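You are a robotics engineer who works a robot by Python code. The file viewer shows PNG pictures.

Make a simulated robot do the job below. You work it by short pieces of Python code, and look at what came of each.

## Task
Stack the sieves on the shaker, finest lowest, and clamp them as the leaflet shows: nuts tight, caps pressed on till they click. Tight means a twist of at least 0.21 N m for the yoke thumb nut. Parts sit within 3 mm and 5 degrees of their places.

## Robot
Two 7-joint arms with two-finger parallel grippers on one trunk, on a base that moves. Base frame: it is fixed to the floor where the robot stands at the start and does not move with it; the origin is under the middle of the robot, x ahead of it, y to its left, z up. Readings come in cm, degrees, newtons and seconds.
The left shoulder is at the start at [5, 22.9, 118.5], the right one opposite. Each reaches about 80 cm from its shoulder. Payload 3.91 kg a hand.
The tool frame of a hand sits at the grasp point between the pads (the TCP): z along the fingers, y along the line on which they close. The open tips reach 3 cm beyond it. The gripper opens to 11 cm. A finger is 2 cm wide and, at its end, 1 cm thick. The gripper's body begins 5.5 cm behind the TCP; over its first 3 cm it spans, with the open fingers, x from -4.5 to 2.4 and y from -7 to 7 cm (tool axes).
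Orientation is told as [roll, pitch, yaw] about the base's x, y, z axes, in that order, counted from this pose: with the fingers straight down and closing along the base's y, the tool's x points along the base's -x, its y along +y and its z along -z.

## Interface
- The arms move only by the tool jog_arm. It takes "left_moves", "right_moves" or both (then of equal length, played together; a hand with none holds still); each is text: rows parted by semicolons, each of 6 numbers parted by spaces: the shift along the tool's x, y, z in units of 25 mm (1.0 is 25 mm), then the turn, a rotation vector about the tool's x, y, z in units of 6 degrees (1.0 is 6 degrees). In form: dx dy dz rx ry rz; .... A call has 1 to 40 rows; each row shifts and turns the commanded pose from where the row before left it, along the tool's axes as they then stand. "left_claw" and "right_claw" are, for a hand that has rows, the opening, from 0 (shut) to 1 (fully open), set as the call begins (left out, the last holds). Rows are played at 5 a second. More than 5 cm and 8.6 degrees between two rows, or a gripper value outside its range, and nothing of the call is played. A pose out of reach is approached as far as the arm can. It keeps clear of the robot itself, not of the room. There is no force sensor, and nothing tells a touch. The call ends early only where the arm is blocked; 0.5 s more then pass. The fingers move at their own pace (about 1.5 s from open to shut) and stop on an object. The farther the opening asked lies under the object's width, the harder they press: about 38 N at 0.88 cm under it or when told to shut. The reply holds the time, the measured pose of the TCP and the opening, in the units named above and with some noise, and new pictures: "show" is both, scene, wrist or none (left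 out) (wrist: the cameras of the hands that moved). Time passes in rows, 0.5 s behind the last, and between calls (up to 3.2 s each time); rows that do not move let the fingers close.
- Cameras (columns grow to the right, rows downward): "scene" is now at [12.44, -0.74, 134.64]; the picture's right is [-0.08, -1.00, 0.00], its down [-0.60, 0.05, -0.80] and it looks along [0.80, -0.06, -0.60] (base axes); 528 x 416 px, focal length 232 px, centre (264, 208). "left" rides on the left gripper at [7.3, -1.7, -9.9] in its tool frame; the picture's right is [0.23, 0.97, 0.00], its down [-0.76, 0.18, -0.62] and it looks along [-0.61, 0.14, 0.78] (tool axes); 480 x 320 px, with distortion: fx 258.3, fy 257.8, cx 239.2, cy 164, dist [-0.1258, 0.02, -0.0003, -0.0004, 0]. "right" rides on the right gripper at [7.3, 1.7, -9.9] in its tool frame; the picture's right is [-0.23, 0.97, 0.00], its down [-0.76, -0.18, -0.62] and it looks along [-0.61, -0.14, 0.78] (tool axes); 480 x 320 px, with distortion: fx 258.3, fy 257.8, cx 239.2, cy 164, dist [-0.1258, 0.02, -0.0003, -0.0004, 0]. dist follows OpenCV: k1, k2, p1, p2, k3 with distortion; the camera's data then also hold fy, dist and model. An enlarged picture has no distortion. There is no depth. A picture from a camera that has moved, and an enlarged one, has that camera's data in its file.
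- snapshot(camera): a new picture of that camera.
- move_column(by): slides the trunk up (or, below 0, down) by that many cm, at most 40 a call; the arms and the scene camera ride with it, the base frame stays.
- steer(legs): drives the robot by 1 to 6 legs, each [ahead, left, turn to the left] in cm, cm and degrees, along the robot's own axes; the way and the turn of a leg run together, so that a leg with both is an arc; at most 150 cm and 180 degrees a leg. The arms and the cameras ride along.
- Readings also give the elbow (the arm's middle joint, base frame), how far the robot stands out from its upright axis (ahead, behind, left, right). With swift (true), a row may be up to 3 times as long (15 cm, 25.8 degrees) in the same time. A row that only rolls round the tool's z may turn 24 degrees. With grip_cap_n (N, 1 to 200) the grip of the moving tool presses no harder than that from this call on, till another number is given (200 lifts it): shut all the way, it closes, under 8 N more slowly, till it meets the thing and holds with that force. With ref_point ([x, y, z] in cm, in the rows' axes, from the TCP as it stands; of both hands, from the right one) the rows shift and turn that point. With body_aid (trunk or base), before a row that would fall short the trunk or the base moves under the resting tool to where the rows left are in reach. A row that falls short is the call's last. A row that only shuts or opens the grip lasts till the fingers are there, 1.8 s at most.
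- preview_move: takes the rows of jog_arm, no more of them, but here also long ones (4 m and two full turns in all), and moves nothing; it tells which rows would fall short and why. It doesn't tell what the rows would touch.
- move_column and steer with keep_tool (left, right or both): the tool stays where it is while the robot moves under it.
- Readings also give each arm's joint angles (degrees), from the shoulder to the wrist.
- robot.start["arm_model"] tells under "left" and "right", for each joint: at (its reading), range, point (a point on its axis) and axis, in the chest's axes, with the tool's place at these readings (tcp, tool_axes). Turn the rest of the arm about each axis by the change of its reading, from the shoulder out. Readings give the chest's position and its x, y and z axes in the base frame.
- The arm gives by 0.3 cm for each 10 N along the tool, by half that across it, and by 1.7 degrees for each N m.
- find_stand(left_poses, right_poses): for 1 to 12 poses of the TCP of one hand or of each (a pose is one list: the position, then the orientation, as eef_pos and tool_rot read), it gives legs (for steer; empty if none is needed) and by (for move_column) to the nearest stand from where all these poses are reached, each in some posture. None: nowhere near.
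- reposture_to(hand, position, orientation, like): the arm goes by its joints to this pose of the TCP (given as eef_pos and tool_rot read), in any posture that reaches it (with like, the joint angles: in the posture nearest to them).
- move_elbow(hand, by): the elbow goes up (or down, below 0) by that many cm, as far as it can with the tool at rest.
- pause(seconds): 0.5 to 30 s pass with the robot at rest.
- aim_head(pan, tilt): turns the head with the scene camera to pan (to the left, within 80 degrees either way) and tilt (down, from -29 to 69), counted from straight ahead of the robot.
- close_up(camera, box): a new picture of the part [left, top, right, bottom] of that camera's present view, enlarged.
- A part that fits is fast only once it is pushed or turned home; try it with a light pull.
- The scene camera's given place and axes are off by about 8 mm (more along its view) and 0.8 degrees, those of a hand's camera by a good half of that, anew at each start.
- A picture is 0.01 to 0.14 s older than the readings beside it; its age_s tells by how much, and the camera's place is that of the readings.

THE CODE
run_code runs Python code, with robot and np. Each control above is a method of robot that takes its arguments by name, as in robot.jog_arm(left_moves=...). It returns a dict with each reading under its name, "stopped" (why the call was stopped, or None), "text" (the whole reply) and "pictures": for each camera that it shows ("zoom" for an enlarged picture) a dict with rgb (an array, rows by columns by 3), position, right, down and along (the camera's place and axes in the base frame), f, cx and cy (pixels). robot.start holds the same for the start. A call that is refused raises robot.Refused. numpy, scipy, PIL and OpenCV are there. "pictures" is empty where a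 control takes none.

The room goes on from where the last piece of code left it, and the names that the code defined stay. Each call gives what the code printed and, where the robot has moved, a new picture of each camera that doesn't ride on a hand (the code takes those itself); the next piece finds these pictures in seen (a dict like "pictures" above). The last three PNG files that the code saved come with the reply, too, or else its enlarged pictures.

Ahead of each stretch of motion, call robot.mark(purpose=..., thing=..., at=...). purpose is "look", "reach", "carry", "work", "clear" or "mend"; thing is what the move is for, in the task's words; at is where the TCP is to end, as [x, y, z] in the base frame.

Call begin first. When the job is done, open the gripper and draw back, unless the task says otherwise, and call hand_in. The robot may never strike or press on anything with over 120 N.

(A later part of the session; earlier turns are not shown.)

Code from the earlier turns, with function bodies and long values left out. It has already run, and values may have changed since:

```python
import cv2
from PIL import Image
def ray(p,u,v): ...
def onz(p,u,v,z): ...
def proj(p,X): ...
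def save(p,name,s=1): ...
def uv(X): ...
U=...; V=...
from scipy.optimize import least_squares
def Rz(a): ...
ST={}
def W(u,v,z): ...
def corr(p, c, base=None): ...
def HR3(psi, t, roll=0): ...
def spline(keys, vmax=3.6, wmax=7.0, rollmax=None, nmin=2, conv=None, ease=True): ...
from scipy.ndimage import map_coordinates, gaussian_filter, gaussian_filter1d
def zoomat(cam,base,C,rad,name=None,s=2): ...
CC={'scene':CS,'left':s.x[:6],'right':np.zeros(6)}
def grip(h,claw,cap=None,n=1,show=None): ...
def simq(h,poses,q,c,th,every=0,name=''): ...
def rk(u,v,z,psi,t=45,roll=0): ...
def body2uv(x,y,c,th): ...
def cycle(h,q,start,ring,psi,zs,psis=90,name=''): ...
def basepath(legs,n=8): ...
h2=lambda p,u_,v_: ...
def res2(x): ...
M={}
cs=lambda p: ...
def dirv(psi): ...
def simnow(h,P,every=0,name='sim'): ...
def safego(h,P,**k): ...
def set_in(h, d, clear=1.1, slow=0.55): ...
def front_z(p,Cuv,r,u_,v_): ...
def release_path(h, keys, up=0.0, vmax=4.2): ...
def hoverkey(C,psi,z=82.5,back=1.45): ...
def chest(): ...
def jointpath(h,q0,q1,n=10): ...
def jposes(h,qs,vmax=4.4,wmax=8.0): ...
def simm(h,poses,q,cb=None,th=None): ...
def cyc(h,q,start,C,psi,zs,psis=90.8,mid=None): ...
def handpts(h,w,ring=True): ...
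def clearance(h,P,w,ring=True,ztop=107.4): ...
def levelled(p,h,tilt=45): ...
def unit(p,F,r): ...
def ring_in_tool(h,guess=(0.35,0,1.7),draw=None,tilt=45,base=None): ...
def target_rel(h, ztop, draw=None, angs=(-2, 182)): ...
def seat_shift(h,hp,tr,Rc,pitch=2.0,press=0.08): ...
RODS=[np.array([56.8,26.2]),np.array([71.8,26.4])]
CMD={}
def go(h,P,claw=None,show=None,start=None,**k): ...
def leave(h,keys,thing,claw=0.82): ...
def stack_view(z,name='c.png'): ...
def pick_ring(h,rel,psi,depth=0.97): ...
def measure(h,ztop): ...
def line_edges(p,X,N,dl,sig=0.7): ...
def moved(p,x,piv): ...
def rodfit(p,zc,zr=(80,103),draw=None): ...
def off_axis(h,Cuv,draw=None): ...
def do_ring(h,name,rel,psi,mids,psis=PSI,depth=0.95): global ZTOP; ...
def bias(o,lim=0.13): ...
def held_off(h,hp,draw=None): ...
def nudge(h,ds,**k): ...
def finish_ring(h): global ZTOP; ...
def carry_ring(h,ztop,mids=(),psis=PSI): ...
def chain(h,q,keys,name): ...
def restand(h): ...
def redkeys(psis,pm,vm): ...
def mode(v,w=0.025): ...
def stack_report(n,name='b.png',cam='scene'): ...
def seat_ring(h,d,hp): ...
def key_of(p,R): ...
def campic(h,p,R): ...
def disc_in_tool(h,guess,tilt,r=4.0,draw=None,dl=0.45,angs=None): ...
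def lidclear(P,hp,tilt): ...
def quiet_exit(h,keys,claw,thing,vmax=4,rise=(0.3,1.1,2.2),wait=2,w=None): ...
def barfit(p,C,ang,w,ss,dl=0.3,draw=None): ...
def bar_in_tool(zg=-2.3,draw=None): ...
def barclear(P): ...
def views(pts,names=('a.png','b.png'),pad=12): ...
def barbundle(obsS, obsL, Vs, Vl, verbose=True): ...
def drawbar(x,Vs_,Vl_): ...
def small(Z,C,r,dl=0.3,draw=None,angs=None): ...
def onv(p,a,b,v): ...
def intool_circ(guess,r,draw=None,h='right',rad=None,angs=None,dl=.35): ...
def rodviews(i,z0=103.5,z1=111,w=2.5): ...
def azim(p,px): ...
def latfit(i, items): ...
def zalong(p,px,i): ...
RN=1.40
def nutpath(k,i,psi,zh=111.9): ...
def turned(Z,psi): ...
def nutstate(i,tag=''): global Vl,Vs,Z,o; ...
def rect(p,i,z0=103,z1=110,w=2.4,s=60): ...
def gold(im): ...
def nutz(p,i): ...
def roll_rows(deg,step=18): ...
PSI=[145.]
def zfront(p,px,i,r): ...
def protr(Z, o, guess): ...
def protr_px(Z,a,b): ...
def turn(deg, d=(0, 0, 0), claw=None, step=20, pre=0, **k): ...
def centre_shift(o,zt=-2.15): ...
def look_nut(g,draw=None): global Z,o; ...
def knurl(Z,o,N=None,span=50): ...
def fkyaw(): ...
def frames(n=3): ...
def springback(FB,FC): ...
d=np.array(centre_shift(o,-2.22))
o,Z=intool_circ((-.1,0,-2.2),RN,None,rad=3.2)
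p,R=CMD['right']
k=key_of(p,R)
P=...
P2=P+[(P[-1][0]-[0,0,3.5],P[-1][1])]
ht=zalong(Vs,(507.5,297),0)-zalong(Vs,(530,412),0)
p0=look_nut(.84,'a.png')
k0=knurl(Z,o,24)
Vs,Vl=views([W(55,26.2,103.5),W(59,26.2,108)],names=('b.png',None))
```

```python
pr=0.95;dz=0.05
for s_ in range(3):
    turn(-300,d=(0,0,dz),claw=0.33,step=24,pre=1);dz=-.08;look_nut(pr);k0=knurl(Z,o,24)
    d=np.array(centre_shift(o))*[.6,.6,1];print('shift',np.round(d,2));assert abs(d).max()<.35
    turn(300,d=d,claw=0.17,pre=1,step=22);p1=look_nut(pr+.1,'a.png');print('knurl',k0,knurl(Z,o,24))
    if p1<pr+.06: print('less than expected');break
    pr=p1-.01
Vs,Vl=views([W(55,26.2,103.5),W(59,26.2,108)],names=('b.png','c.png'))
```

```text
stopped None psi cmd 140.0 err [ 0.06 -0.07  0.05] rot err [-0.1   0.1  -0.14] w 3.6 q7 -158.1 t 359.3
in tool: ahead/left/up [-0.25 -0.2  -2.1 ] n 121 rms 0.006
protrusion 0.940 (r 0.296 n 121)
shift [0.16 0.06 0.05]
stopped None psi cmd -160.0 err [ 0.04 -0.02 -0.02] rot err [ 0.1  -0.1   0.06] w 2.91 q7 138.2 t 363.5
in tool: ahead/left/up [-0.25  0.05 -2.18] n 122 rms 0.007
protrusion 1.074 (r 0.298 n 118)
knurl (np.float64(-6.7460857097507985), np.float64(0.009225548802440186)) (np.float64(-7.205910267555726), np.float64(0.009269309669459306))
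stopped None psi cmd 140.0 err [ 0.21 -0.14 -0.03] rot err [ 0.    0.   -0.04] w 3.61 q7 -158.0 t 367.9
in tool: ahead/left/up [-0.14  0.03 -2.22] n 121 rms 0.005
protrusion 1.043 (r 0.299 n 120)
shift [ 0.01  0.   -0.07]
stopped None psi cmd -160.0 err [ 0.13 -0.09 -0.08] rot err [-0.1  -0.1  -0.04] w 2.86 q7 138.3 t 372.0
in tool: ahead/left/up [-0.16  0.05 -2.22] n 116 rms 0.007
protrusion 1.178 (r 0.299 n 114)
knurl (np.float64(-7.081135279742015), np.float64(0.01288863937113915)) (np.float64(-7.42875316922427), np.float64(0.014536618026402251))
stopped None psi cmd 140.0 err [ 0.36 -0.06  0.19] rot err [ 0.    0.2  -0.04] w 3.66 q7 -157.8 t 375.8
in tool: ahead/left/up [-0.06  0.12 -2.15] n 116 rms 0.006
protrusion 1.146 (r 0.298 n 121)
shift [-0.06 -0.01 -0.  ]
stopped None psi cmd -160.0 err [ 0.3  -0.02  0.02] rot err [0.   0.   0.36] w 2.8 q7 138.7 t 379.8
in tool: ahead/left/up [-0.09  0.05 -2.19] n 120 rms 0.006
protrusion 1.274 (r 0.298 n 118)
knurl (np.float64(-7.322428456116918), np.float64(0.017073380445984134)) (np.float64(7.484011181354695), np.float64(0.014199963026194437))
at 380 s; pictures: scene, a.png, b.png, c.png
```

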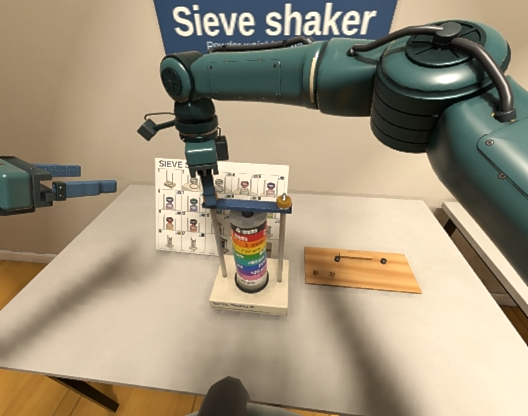

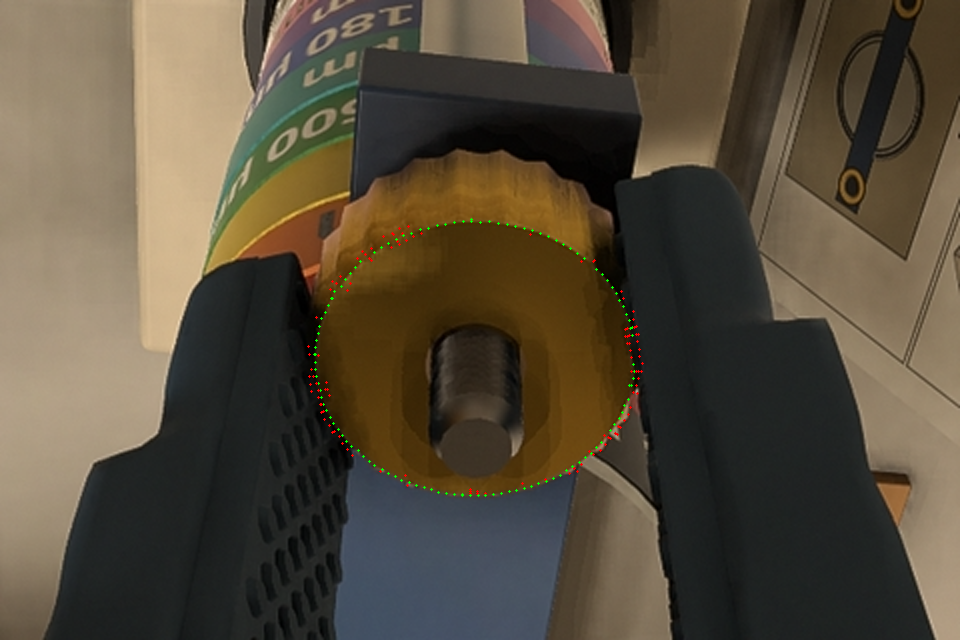

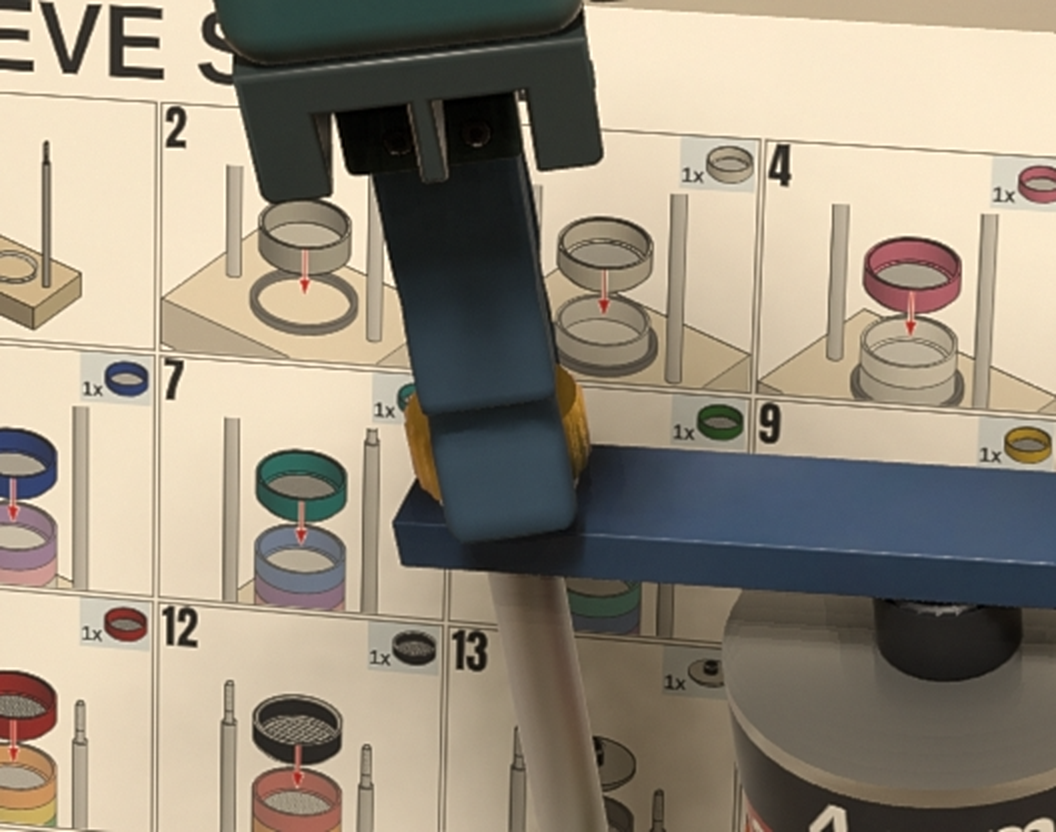

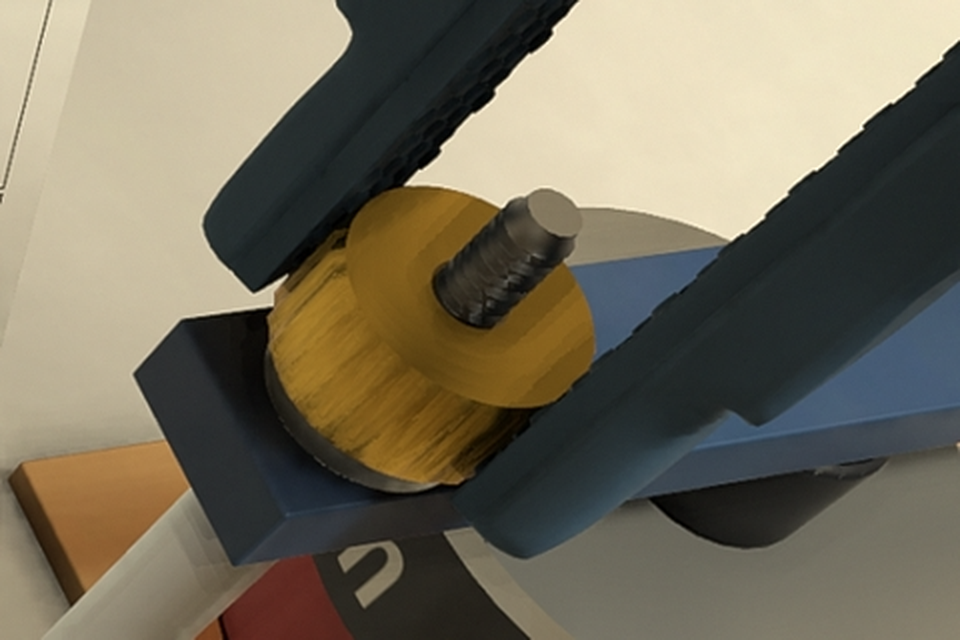

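```python
turn(-300,d=(0,0,-.08),claw=0.33,step=24,pre=1);look_nut(1.25);k0=knurl(Z,o,24)
d=np.array(centre_shift(o))*[.6,.6,1];print('shift',np.round(d,2));assert abs(d).max()<.35
seq=[10]+[20]*10+[15,12,9,7,5,4.5];print(sum(seq))
_rr=roll_rows;roll_rows=lambda deg,step=0:np.array(seq)*deg/sum(seq)
turn(262.5,d=d,claw=0.1,pre=1);roll_rows=_rr
p1=look_nut(1.36,'a.png');k1=knurl(Z,o,24);print('knurl',k0,k1,'slip mod 15',(k1[0]-k0[0])%15,'fk',fkyaw())
FB=frames();qB=np.array(ST['right_joint angles'])
Vs,Vl=views([W(55,26.2,103.5),W(59,26.2,108)],names=('b.png','c.png'))
```

```text
stopped None psi cmd 140.0 err [ 0.16 -0.08  0.02] rot err [-0.1   0.2   0.06] w 3.62 q7 -157.9 t 383.7
in tool: ahead/left/up [-0.15  0.04 -2.15] n 122 rms 0.005
protrusion 1.251 (r 0.297 n 123)
shift [ 0.01 -0.01  0.  ]
262.5
stopped None psi cmd -122.5 err [ 0.06 -0.14  0.06] rot err [-0.2  -0.2  -0.34] w 2.76 q7 101.8 t 388.1
in tool: ahead/left/up [-0.27  0.05 -2.19] n 113 rms 0.007
protrusion 1.367 (r 0.298 n 113)
knurl (np.float64(7.414673865430814), np.float64(0.017645204531640635)) (np.float64(4.662855969172421), np.float64(0.015399051098260839)) slip mod 15 12.248182103741607 fk -0.4638937078662898
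at 388 s; pictures: scene, a.png, b.png, c.png
```

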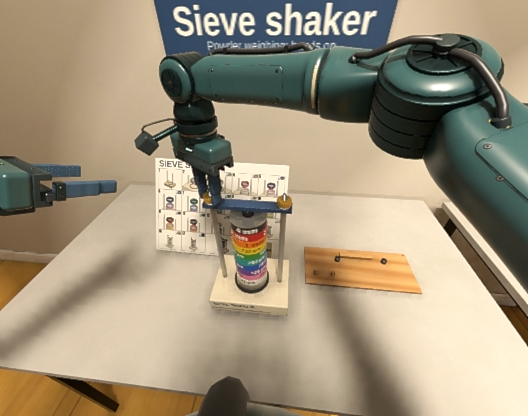

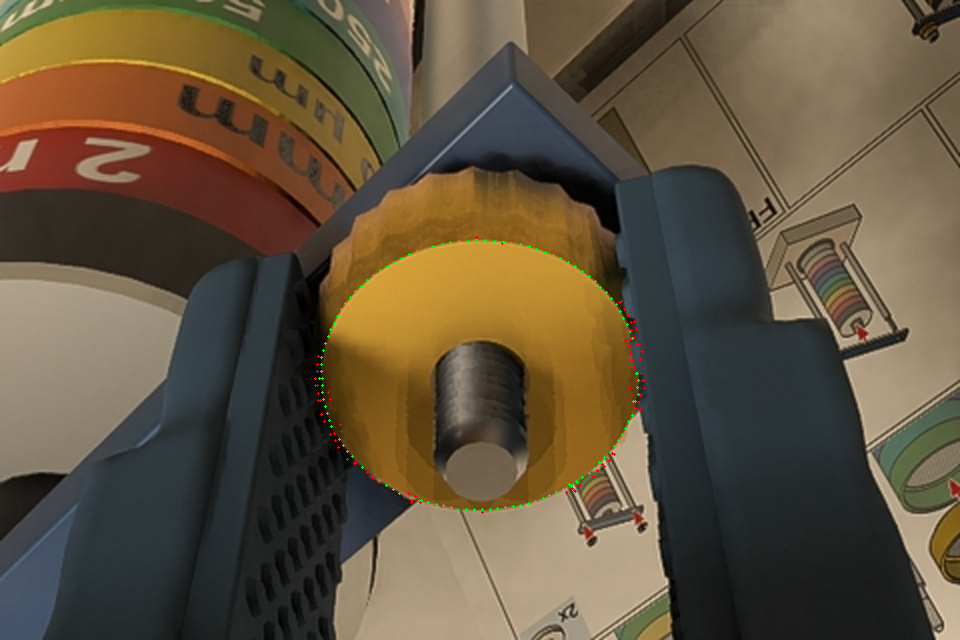

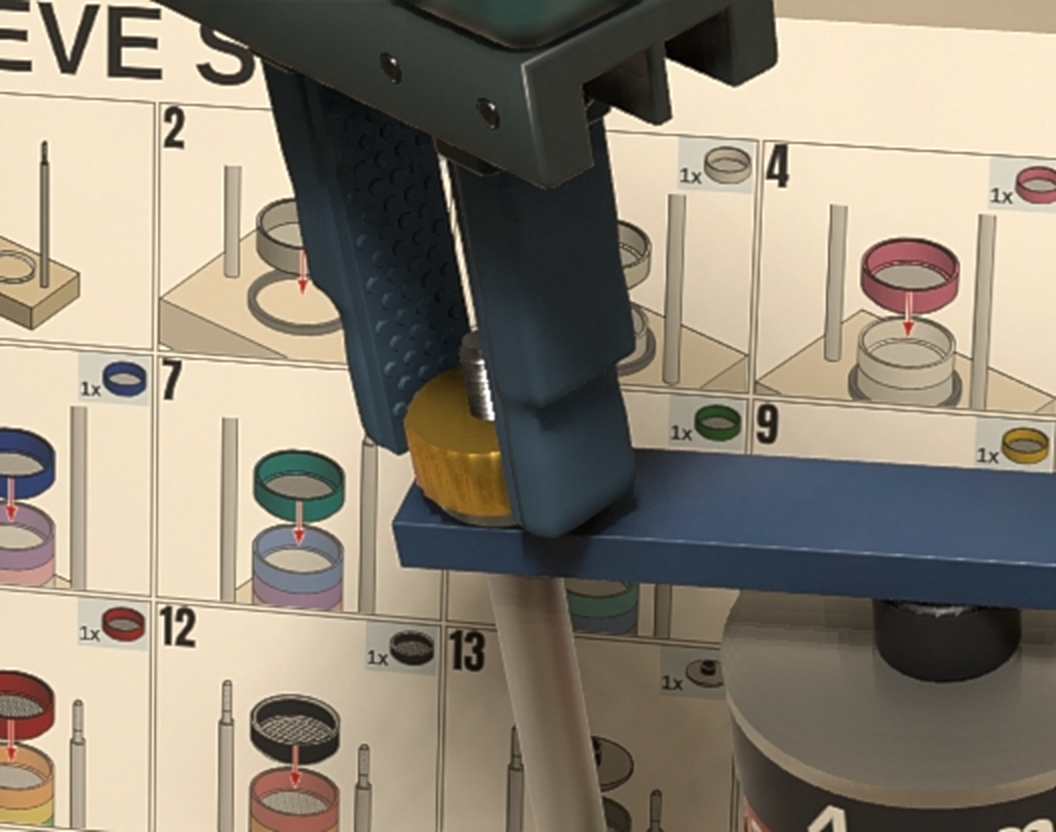

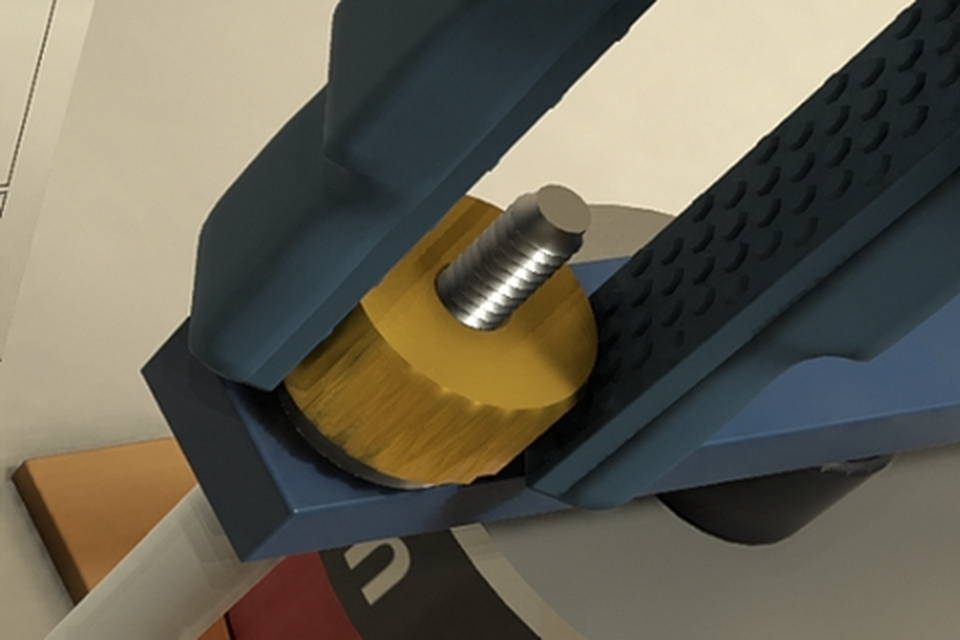

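```python
turn(20,step=6);p1=look_nut(1.36,'a.png');k2=knurl(Z,o,24);print('knurl',k1,k2,'slip mod 15',(k2[0]-k1[0])%15,'fk',fkyaw())
qB=np.array(ST['right_joint angles'])
robot.mark(purpose='clear',thing='thumb nut',at=list(CMD['right'][0]+[0,0,3.5]))
grip('right',0.35);look_nut(1.37,'b.png');k3=knurl(Z,o,24);print('knurl',k3,'spring-back by knurl %.2f'%((k3[0]-k2[0]+7.5)%15-7.5),'fk',fkyaw(),np.array(ST['right_joint angles'])-qB)
bs=corr(robot.snapshot(camera='scene')['pictures']['scene'],CC['scene']);Zq=corr(zoomat('scene',bs,W(96,39,75),9,'c.png'),CC['scene'])
```

```text
stopped None psi cmd -142.5 err [ 0.05 -0.1   0.07] rot err [-0.2  -0.1  -0.94] w 2.76 q7 121.0 t 390.1
in tool: ahead/left/up [-0.24  0.05 -2.18] n 121 rms 0.007
protrusion 1.357 (r 0.298 n 116)
knurl (np.float64(4.662855969172421), np.float64(0.015399051098260839)) (np.float64(-6.265117664486797), np.float64(0.01903276120521019)) slip mod 15 4.072026366340783 fk -0.9426115817154043
width 3.89 t 391.4
in tool: ahead/left/up [-0.25 -0.03 -2.3 ] n 126 rms 0.006
protrusion 1.359 (r 0.298 n 105)
knurl (np.float64(-5.256361474681236), np.float64(0.01796651764106466)) spring-back by knurl 1.01 fk 0.06368348144106291 [ 0.1 -0.1  0.  -0.1  0.1 -0.1  1. ]
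at 391 s; pictures: scene, a.png, b.png, c.png
```

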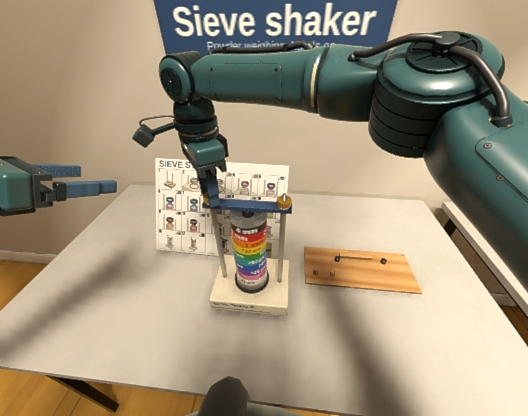

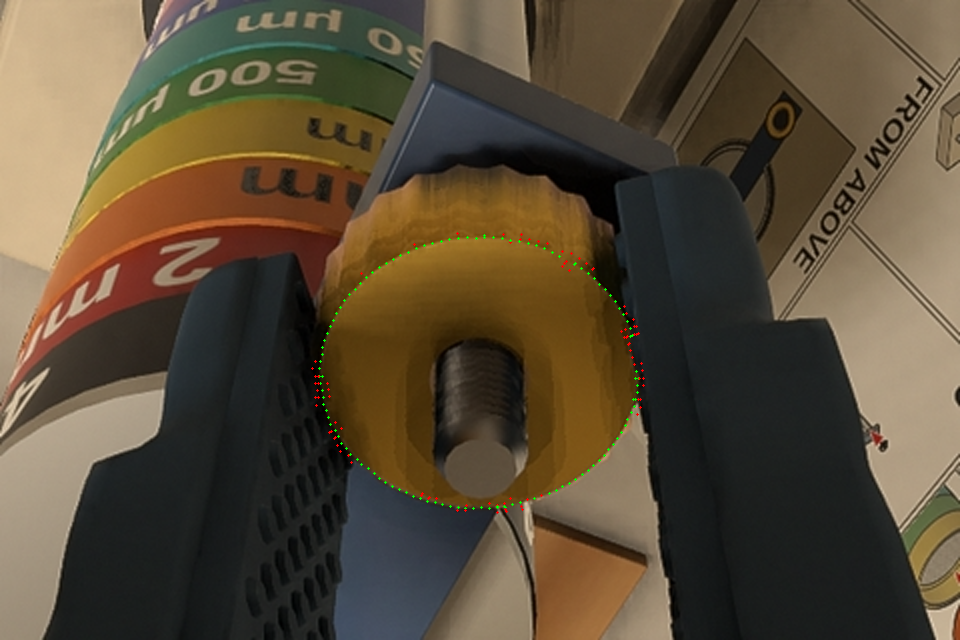

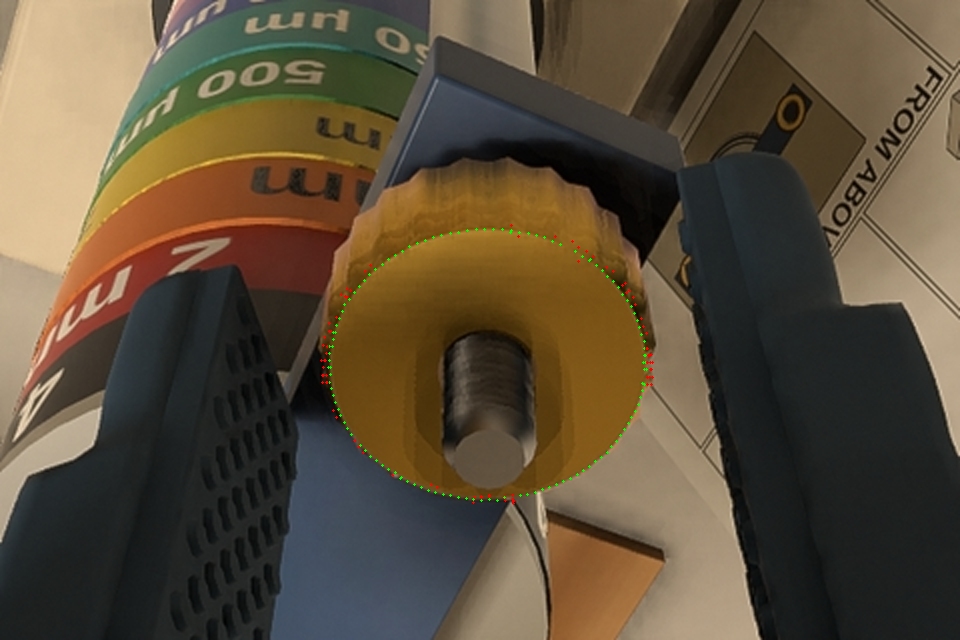

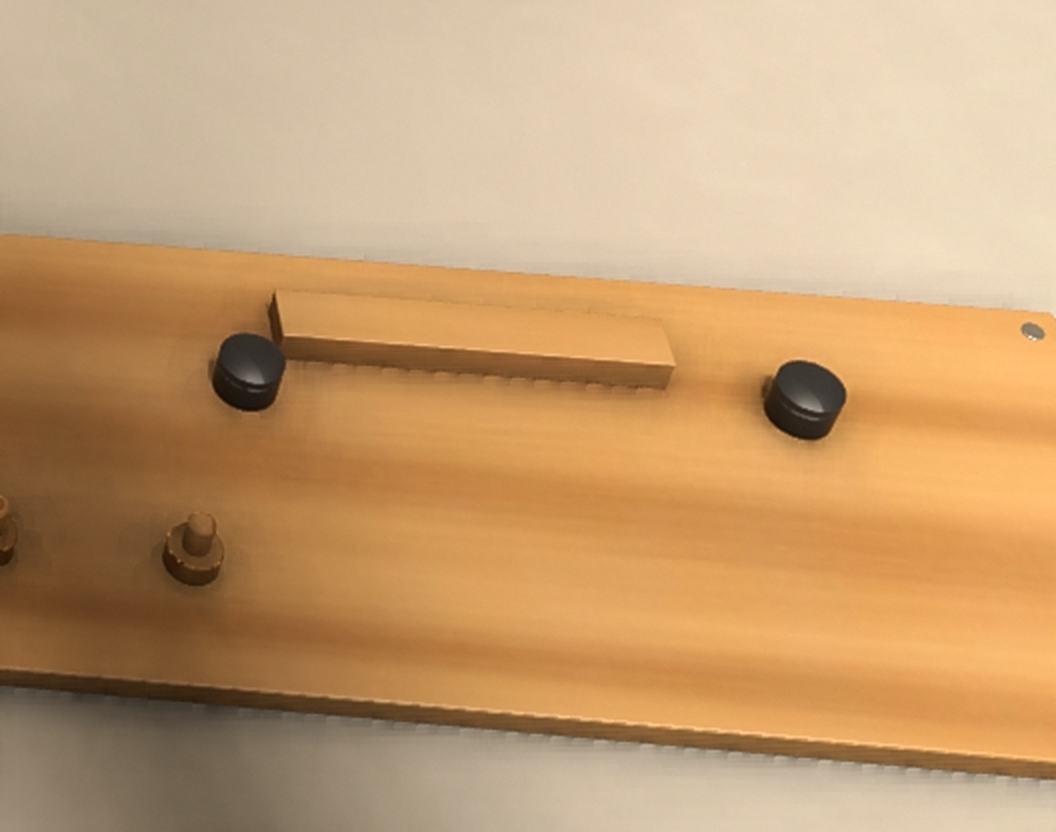

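```python
print('block corners',uv(onz(*h2(Zq,284,337),75.0)),uv(onz(*h2(Zq,275,290),75.0)),uv(onz(*h2(Zq,285,360),74.15)),'caps',uv(onz(*h2(Zq,251,357),75.5)),uv(onz(*h2(Zq,809,386),75.5)))
p,R=CMD['right'];k=key_of(p,R);print(np.round(k,2));AXL=np.array(k[:2])
C1=(89.1,38.62)
P=[(p+[0,0,z],R) for z in(.5,1.8,3.3)]
P+=spline([rk(k[0],k[1],k[2]+3.3,-142.5,0),rk(61,27,113,-141,0),rk(74,30.5,113.2,-139,0),rk(86,36.8,104,-136,0),rk(89,38.55,88,-135,0),rk(*C1,80.8,-135,0)],vmax=4,wmax=8)
P+=[(W(*C1,z),HR3(-135,0)) for z in(79.7,78.9,78.4)]
print(len(P),clearance('right',P,3.9,ring=False))
robot.mark(purpose='reach',thing='cap',at=list(W(*C1,77.85)))
safego('right',P,start=CMD['right']);PSI[0]=-135.
base=robot.snapshot(camera='right')['pictures']['right'];Z=levelled(zoomat('right',levelled(base,'right',0),np.array([0,0,-2.9]),2.6,'a.png'),'right',0);save(base,'b.png',2)
bs=corr(robot.snapshot(camera='scene')['pictures']['scene'],CC['scene']);Zs=corr(zoomat('scene',bs,W(89,38.7,76),4,'c.png'),CC['scene'])
```

```text
block corners [90.22 40.07 75.  ] [90.2 41.7 75. ] [90.4  40.01 74.15] caps [89.11 38.85 75.5 ] [103.32  39.52  75.5 ]
[  56.63   26.25  108.14 -142.5     0.     -0.  ]
23 (np.float64(1.4), 0, array([-1., -2.,  3.]))
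sim n 23 q [  80.   29. -116.   54.  102.  -60.   81.] margin 16 err 0.02 step 7 elb [103.  16. 112.] lowest 112
err [0.26 0.11 0.  ] 0.4 deg
right uvz [89.36 38.73 78.4 ] psi 78.5 tilt 0.4 w 3.89 q [80.8, 28.9, -117.8, 53.9, 103.1, -59.2, 80.2] elb [103.  16. 112.]
base [ 73.54 -23.03 117.7 ] th 101.9 t 396.5
at 396 s; pictures: scene, a.png, b.png, c.png
```

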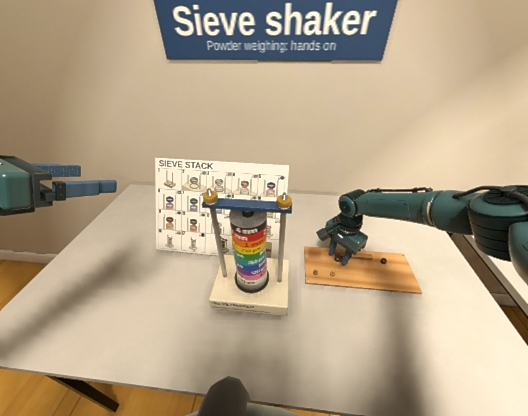

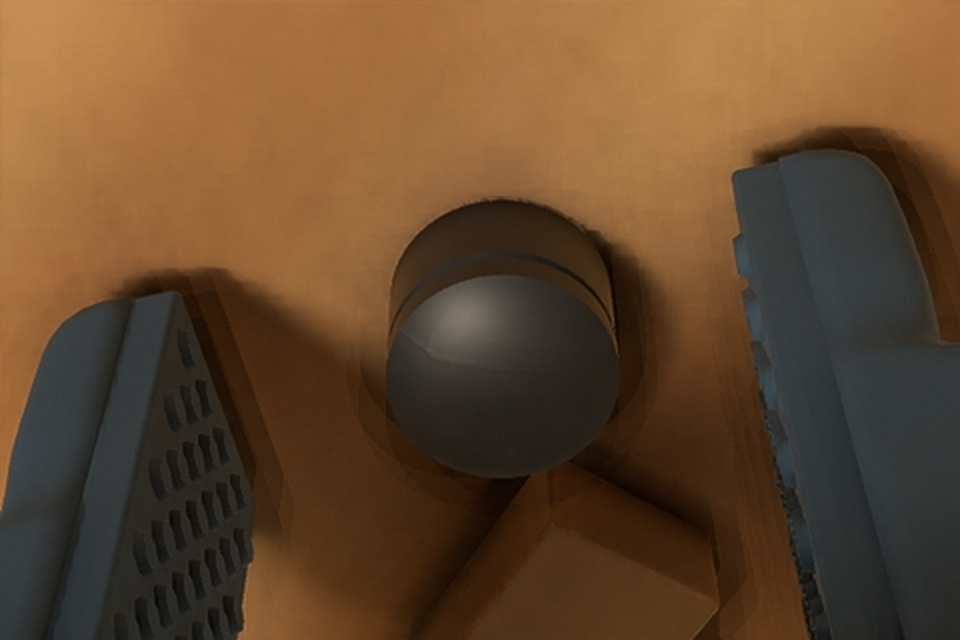

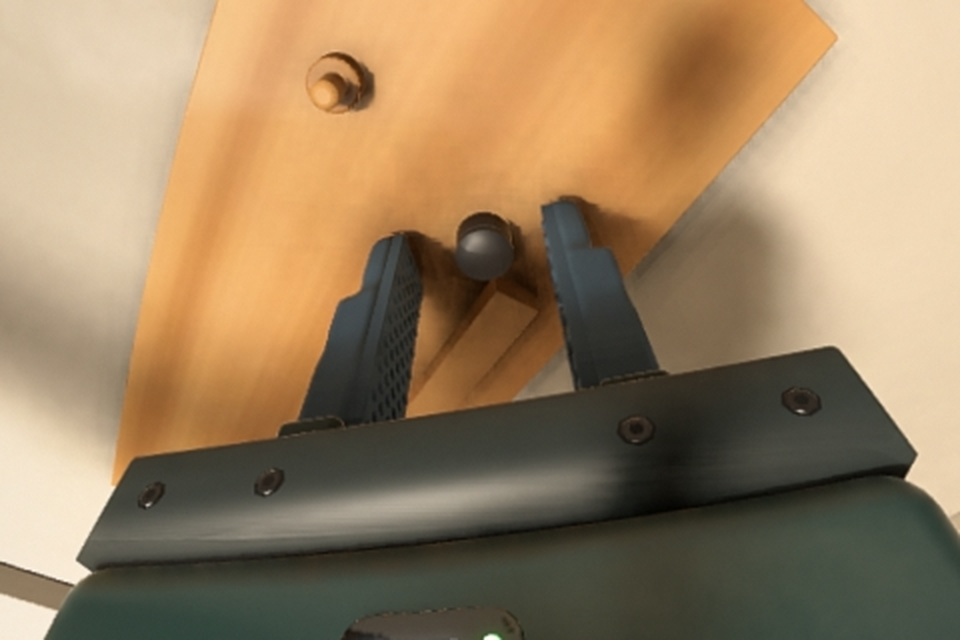

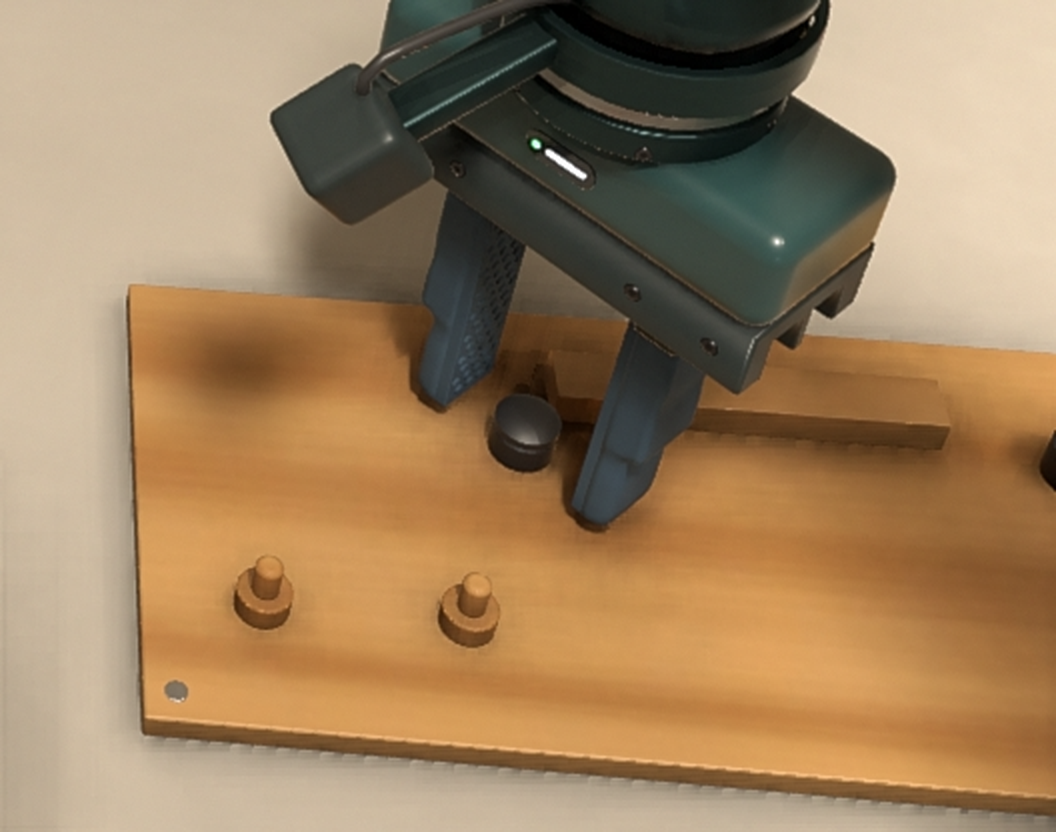

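```python
tl=lambda C:np.array([C@U,C@V,C[2]])
F=small(Z,onz(*h2(Z,503,376),-2.8),0.86,0.2,draw='a.png');print(tl(F[0]),F[1],F[2]['n'])
c=Z['position']
for r_ in(.8,.825,.85,.875,.9):
    C=unit(Z,F,r_);o_,d=ray(*h2(Z,502,199));t=(((C-c)[:2]@d[:2])/np.linalg.norm(d[:2])-r_)/np.linalg.norm(d[:2]);print(r_,tl(C),'bottom',(c+d*t)[2])
print('width in scene', np.linalg.norm(onz(*h2(Zs,489,425),75.35)-onz(*h2(Zs,560,425),75.35)))
```

```text
[-0.18 -0.12 -2.8 ] 0.844602869530762 124
0.8 [ 0.22 -0.2  -2.11] bottom -3.229249506966596
0.825 [-0.   -0.16 -2.5 ] bottom -3.651784715600833
0.85 [-0.23 -0.11 -2.88] bottom -4.074319924235075
0.875 [-0.45 -0.06 -3.27] bottom -4.496855132869314
0.9 [-0.67 -0.02 -3.66] bottom -4.919390341503549
width in scene 1.8557666166668363
at 396 s; pictures: a.png
```

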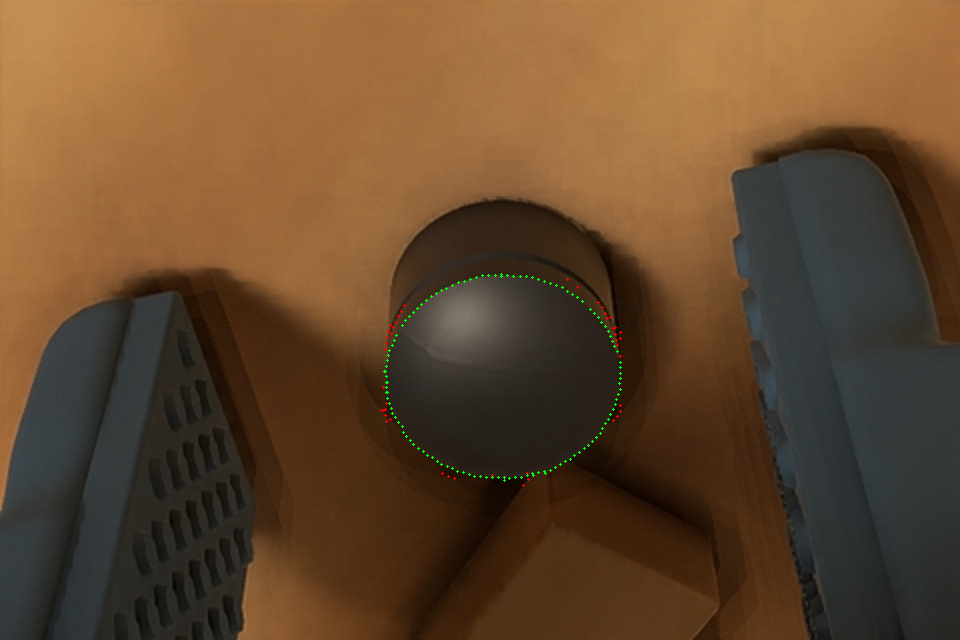

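```python
RC=0.85
o=tl(unit(Z,F,RC));d=np.array(centre_shift(o,-2.3));print(d)
nudge('right',[d*[.7,.7,.4],d*[1,1,.8],d],claw=0.27)
grip('right',0.05)
o,Z=intool_circ((-.1,0,-2.3),RC,None,rad=2.6,dl=.2);assert 1.4<ST['right_width']<1.85
M['cmd_cap1']=uv(CMD['right'][0]);print(M['cmd_cap1'])
p,R=CMD['right'];k=key_of(p,R)
P=[(p+[0,0,z],R) for z in(.15,.6,1.5)]
P+=spline([rk(k[0],k[1],k[2]+1.5,-135,0),rk(88.8,38.4,90,-135,0),rk(85,36.3,105,-135,0),rk(73,30,113.6,-135,0),rk(60,26.8,113.3,-135,0),rk(56.6,26.25,111.5,-135,0)],vmax=4,wmax=8)
print(len(P),clearance('right',P,1.7,ring=False))
robot.mark(purpose='carry',thing='cap',at=list(W(56.6,26.25,110.3)))
safego('right',P,start=CMD['right'])
def capstate(i):
    global Z,Vs,Vl,o
    o,Z=intool_circ((-.1,0,-2.3),RC,'c.png',rad=3.0,dl=.2);Vs,Vl=rodviews(i,104,110.5,2.2);print('CMD',np.round(key_of(*CMD['right'])[:4],2))
capstate(0)
```

```text
[-0.03  0.18 -0.58]
err [0.19 0.09 0.  ] 0.5 deg
right uvz [89.26 38.89 77.82] psi 89.8 tilt 0.4 w 2.98 q [79.8, 27.9, -117.4, 52.0, 103.3, -59.1, 79.4] elb [102.  16. 112.]
base [ 73.56 -23.04 117.71] th 101.9 t 397.4
width 1.55 t 398.1
in tool: ahead/left/up [-0.24  0.06 -2.33] n 107 rms 0.007
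[89.07 38.8  77.82]
21 (np.float64(1.0), 20, array([-1. , -0.8,  3. ]))
sim n 21 q [ 113.   -7. -105.   51.  119.  -91.  112.] margin 16 err 0.01 step 7 elb [ 84.  13. 129.] lowest 112
err [ 0.01 -0.06  0.16] 0.4 deg
right uvz [ 56.61  26.19 111.66] psi 78.5 tilt 0.4 w 1.55 q [112.5, -7.0, -104.3, 51.8, 117.7, -91.1, 113.0] elb [ 84.  13. 129.]
base [ 73.68 -22.98 117.86] th 101.9 t 402.7
in tool: ahead/left/up [-0.29  0.08 -2.43] n 95 rms 0.006
CMD [  56.6    26.25  111.5  -135.  ]
at 403 s; pictures: scene, c.png, a.png, b.png
```

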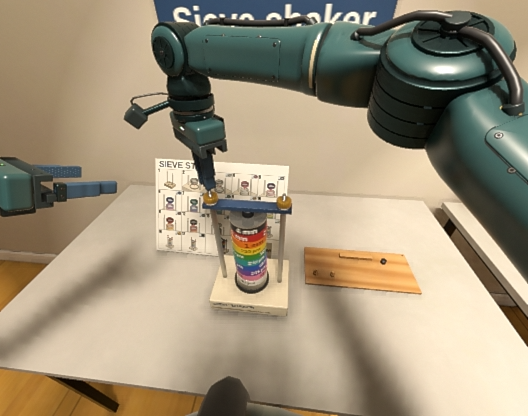

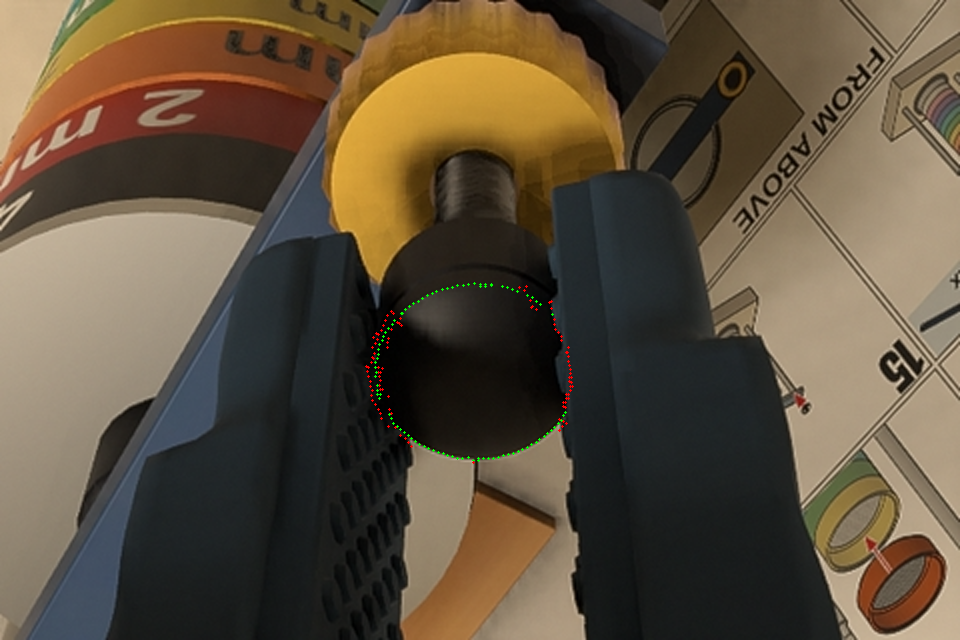

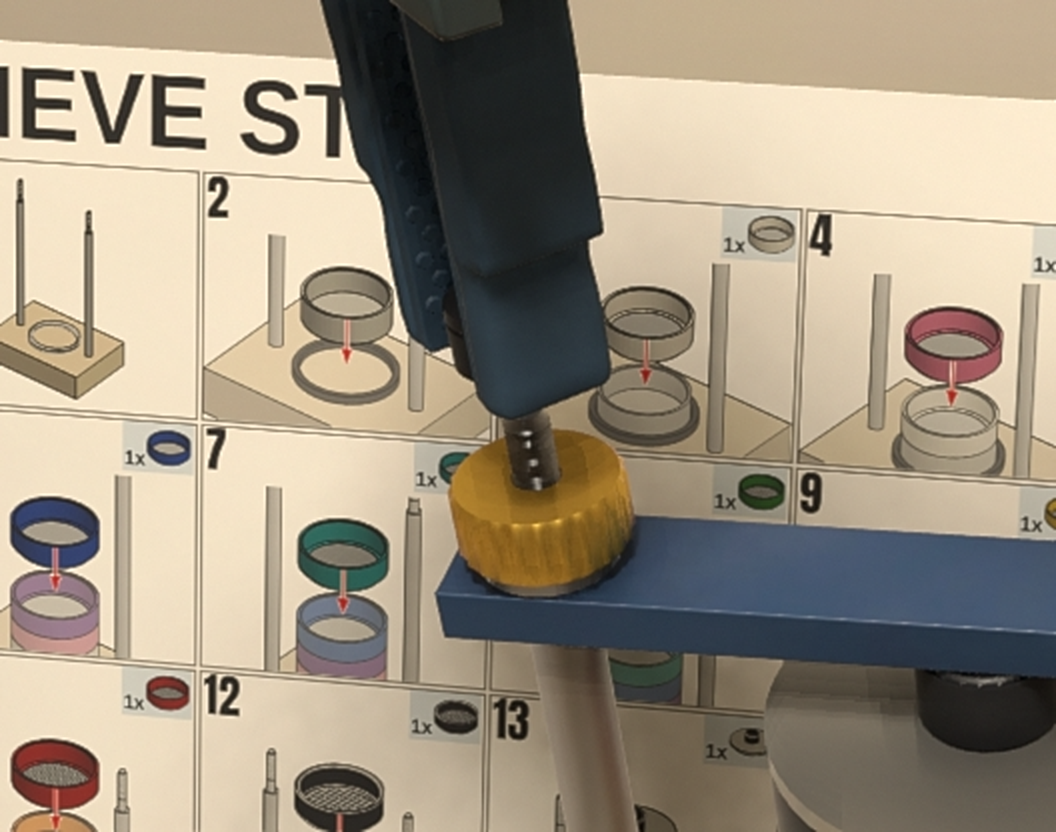

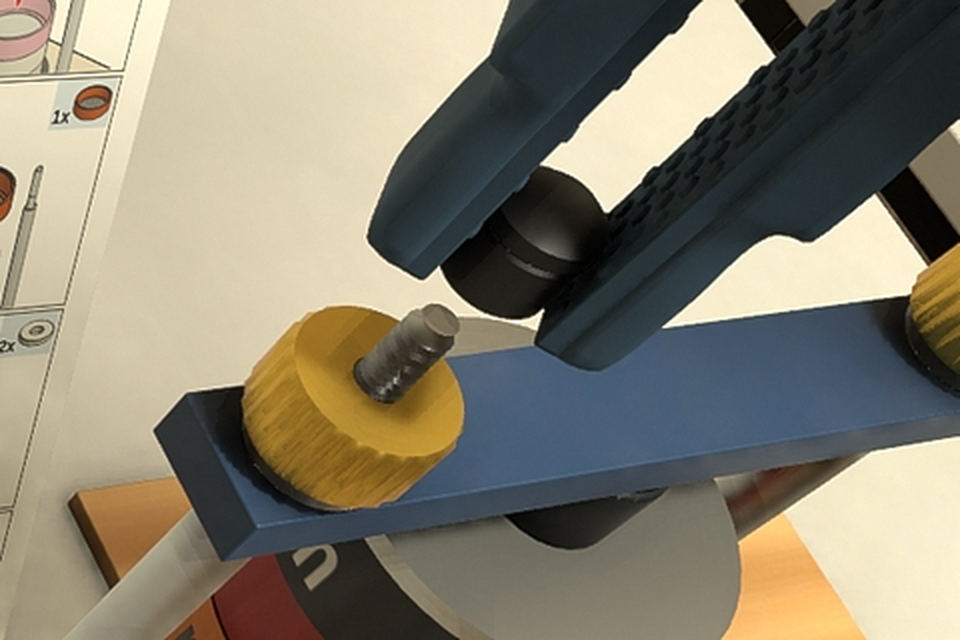

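```python
def nut_in_tool(zg,draw=None):
    base=robot.snapshot(camera='right')['pictures']['right'];C=U*-.1+[0,0,zg];Zn=levelled(zoomat('right',levelled(base,'right',0),C,2.6),'right',0)
    F=small(Zn,C,RN,.4,draw=draw,angs=None);n_=tl(unit(Zn,F,RN));print('nut in tool',n_,F[2]['n']);return n_
n_=nut_in_tool(-5.7,'a.png')
e=Rz(PSI[0])@np.r_[o[:2]-n_[:2],0];print('cap - nut (hand cam, this fit)',e, 'with first fit',Rz(PSI[0])@np.r_[np.array([-.24,.06])-n_[:2],0])
x=latfit(0,[(turned(Z,-135),7.7,[(475.5,205),(475,185)],(477,374),0),(Vs,None,[(528,425),(535,476)],(448,335),.85),(Vl,None,[(440,319),(380,378)],(452,253),.85)])
print('tip in tool z',n_[2]+1.36,'cap bottom',-2.33-1.2)
```

```text
nut in tool [-0.22  0.08 -5.69] 82
cap - nut (hand cam, this fit) [0.05 0.05 0.  ] with first fit [0.   0.03 0.  ]
az 32 lateral 0.014 spread [ 0. -0.]
az 113 lateral 0.117 spread [-0.02  0.02]
az 28 lateral -0.315 spread [ 0. -0.]
part - rod [-0.05 -0.2 ] res [-0.16  0.01  0.16]
tip in tool z -4.330505089463107 cap bottom -3.5300000000000002
at 403 s; pictures: a.png
```

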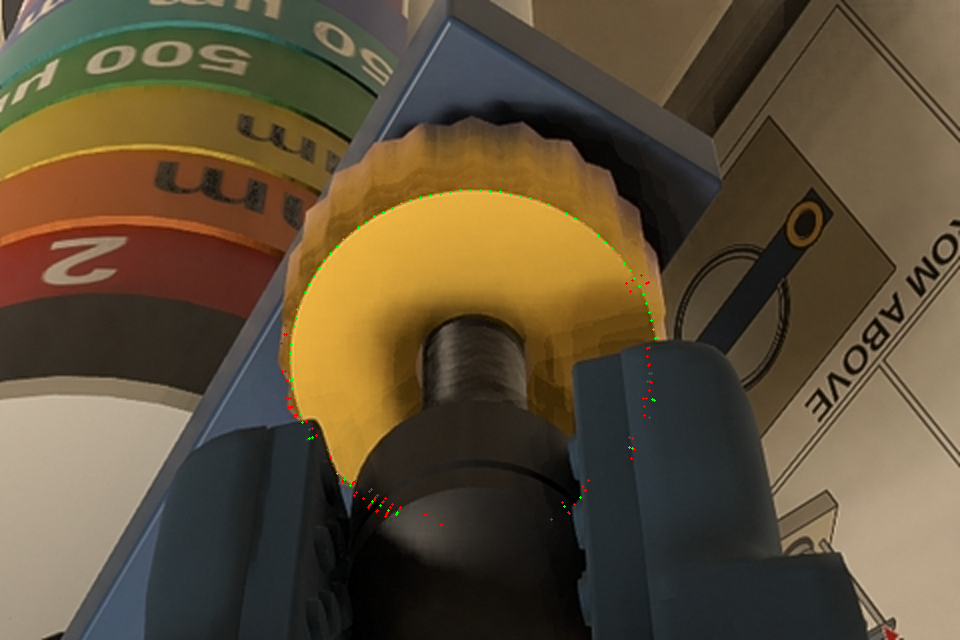

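```python
def arcfit(p,C,r,a0,span,dl=.25,draw=None):
    # centre of a circle of known radius in the plane z=C[2], from the arc round base-frame azimuth a0
    C=np.array(C,float)
    for it,dl_ in enumerate((dl,.1)):
        pts=[]
        for a in np.radians(a0+np.linspace(-span,span,50)):
            n=np.array([np.cos(a),np.sin(a),0]);t=np.linspace(-dl_,dl_,81);q=proj(p,C+(r+t)[:,None]*n).astype(np.float32)
            g=cv2.remap(p['rgb'].astype(np.float32),q[None,:,0],q[None,:,1],cv2.INTER_CUBIC)[0];g=np.linalg.norm(np.gradient(gaussian_filter1d(g,2,axis=0),axis=0),axis=1);j=g[4:-4].argmax()+4;pts.append(C+(r+t[j])*n)
        X=np.array(pts);s=least_squares(lambda c:np.linalg.norm(X[:,:2]-c,axis=1)-r,C[:2],loss='cauchy',f_scale=.015);C=np.r_[s.x,C[2]]
    if draw is not None:
        for q in proj(p,X): cv2.circle(draw,(int(2*q[0]+1),int(2*q[1]+1)),1,(0,255,0),-1)
    return C,float(np.median(abs(s.fun)))
from scipy.ndimage import gaussian_filter1d
def cap_offset(i,zcap,zn_tool):
    zn=106.0;c=W(*RODS[i],zn)
    Lz=corr(zoomat('left',corr(robot.snapshot(camera='left')['pictures']['left'],CC['left']),W(*RODS[i],107),2.6),CC['left']);im=cv2.resize(Lz['rgb'],None,fx=2,fy=2)
    t=Lz['position']-c;a0=np.degrees(np.arctan2(t[1],t[0]))
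    Fn=small(Lz,c,RN,.5);Nl=unit(Lz,Fn,RN);Nl=arcfit(Lz,Fn[0],RN,a0+90,180,.1,im)[0]
    Cl,e1=arcfit(Lz,Nl+[0,0,zcap],RC,a0,55,.3,im)
    base=robot.snapshot(camera='right')['pictures']['right'];Zn=turned(levelled(zoomat('right',levelled(base,'right',0),np.array([0,0,zn_tool+1.2]),2.8),'right',0),PSI[0]);im2=cv2.resize(Zn['rgb'],None,fx=2,fy=2)
    t=Zn['position'];b0=np.degrees(np.arctan2(t[1],t[0]))
    Nh=arcfit(Zn,Rz(PSI[0])@(U*-.2)+[0,0,zn_tool],RN,b0,80,.25,im2)[0];Ch,e2=arcfit(Zn,Nh+[0,0,zcap],RC,b0,60,.25,im2)
    A=np.zeros((3,3));b=np.zeros(3)
    for o_,C_ in((Lz['position']-Nl,Cl-Nl),(Zn['position']-Nh,Ch-Nh)):
        d=(C_-o_)/np.linalg.norm(C_-o_);Mx=np.eye(3)-np.outer(d,d);A+=Mx;b+=Mx@o_
    X=np.linalg.solve(A,b);print('left',tl(Cl-Nl),e1,'hand',tl(Ch-Nh),e2,'-> cap bottom - nut top',tl(X))
    Image.fromarray(im).save('a.png');Image.fromarray(im2).save('b.png');return tl(X)
X=cap_offset(0,2.16,-5.69)
Image.fromarray(rect(Vs,0,105,110.5,2.4,160)).save('c.png')
```

```text
left [-0.29  0.26  2.16] 0.030024436403356558 hand [0.02 0.02 2.16] 0.014914078504271677 -> cap bottom - nut top [0.03 0.24 1.98]
at 403 s; pictures: a.png, b.png, c.png
```

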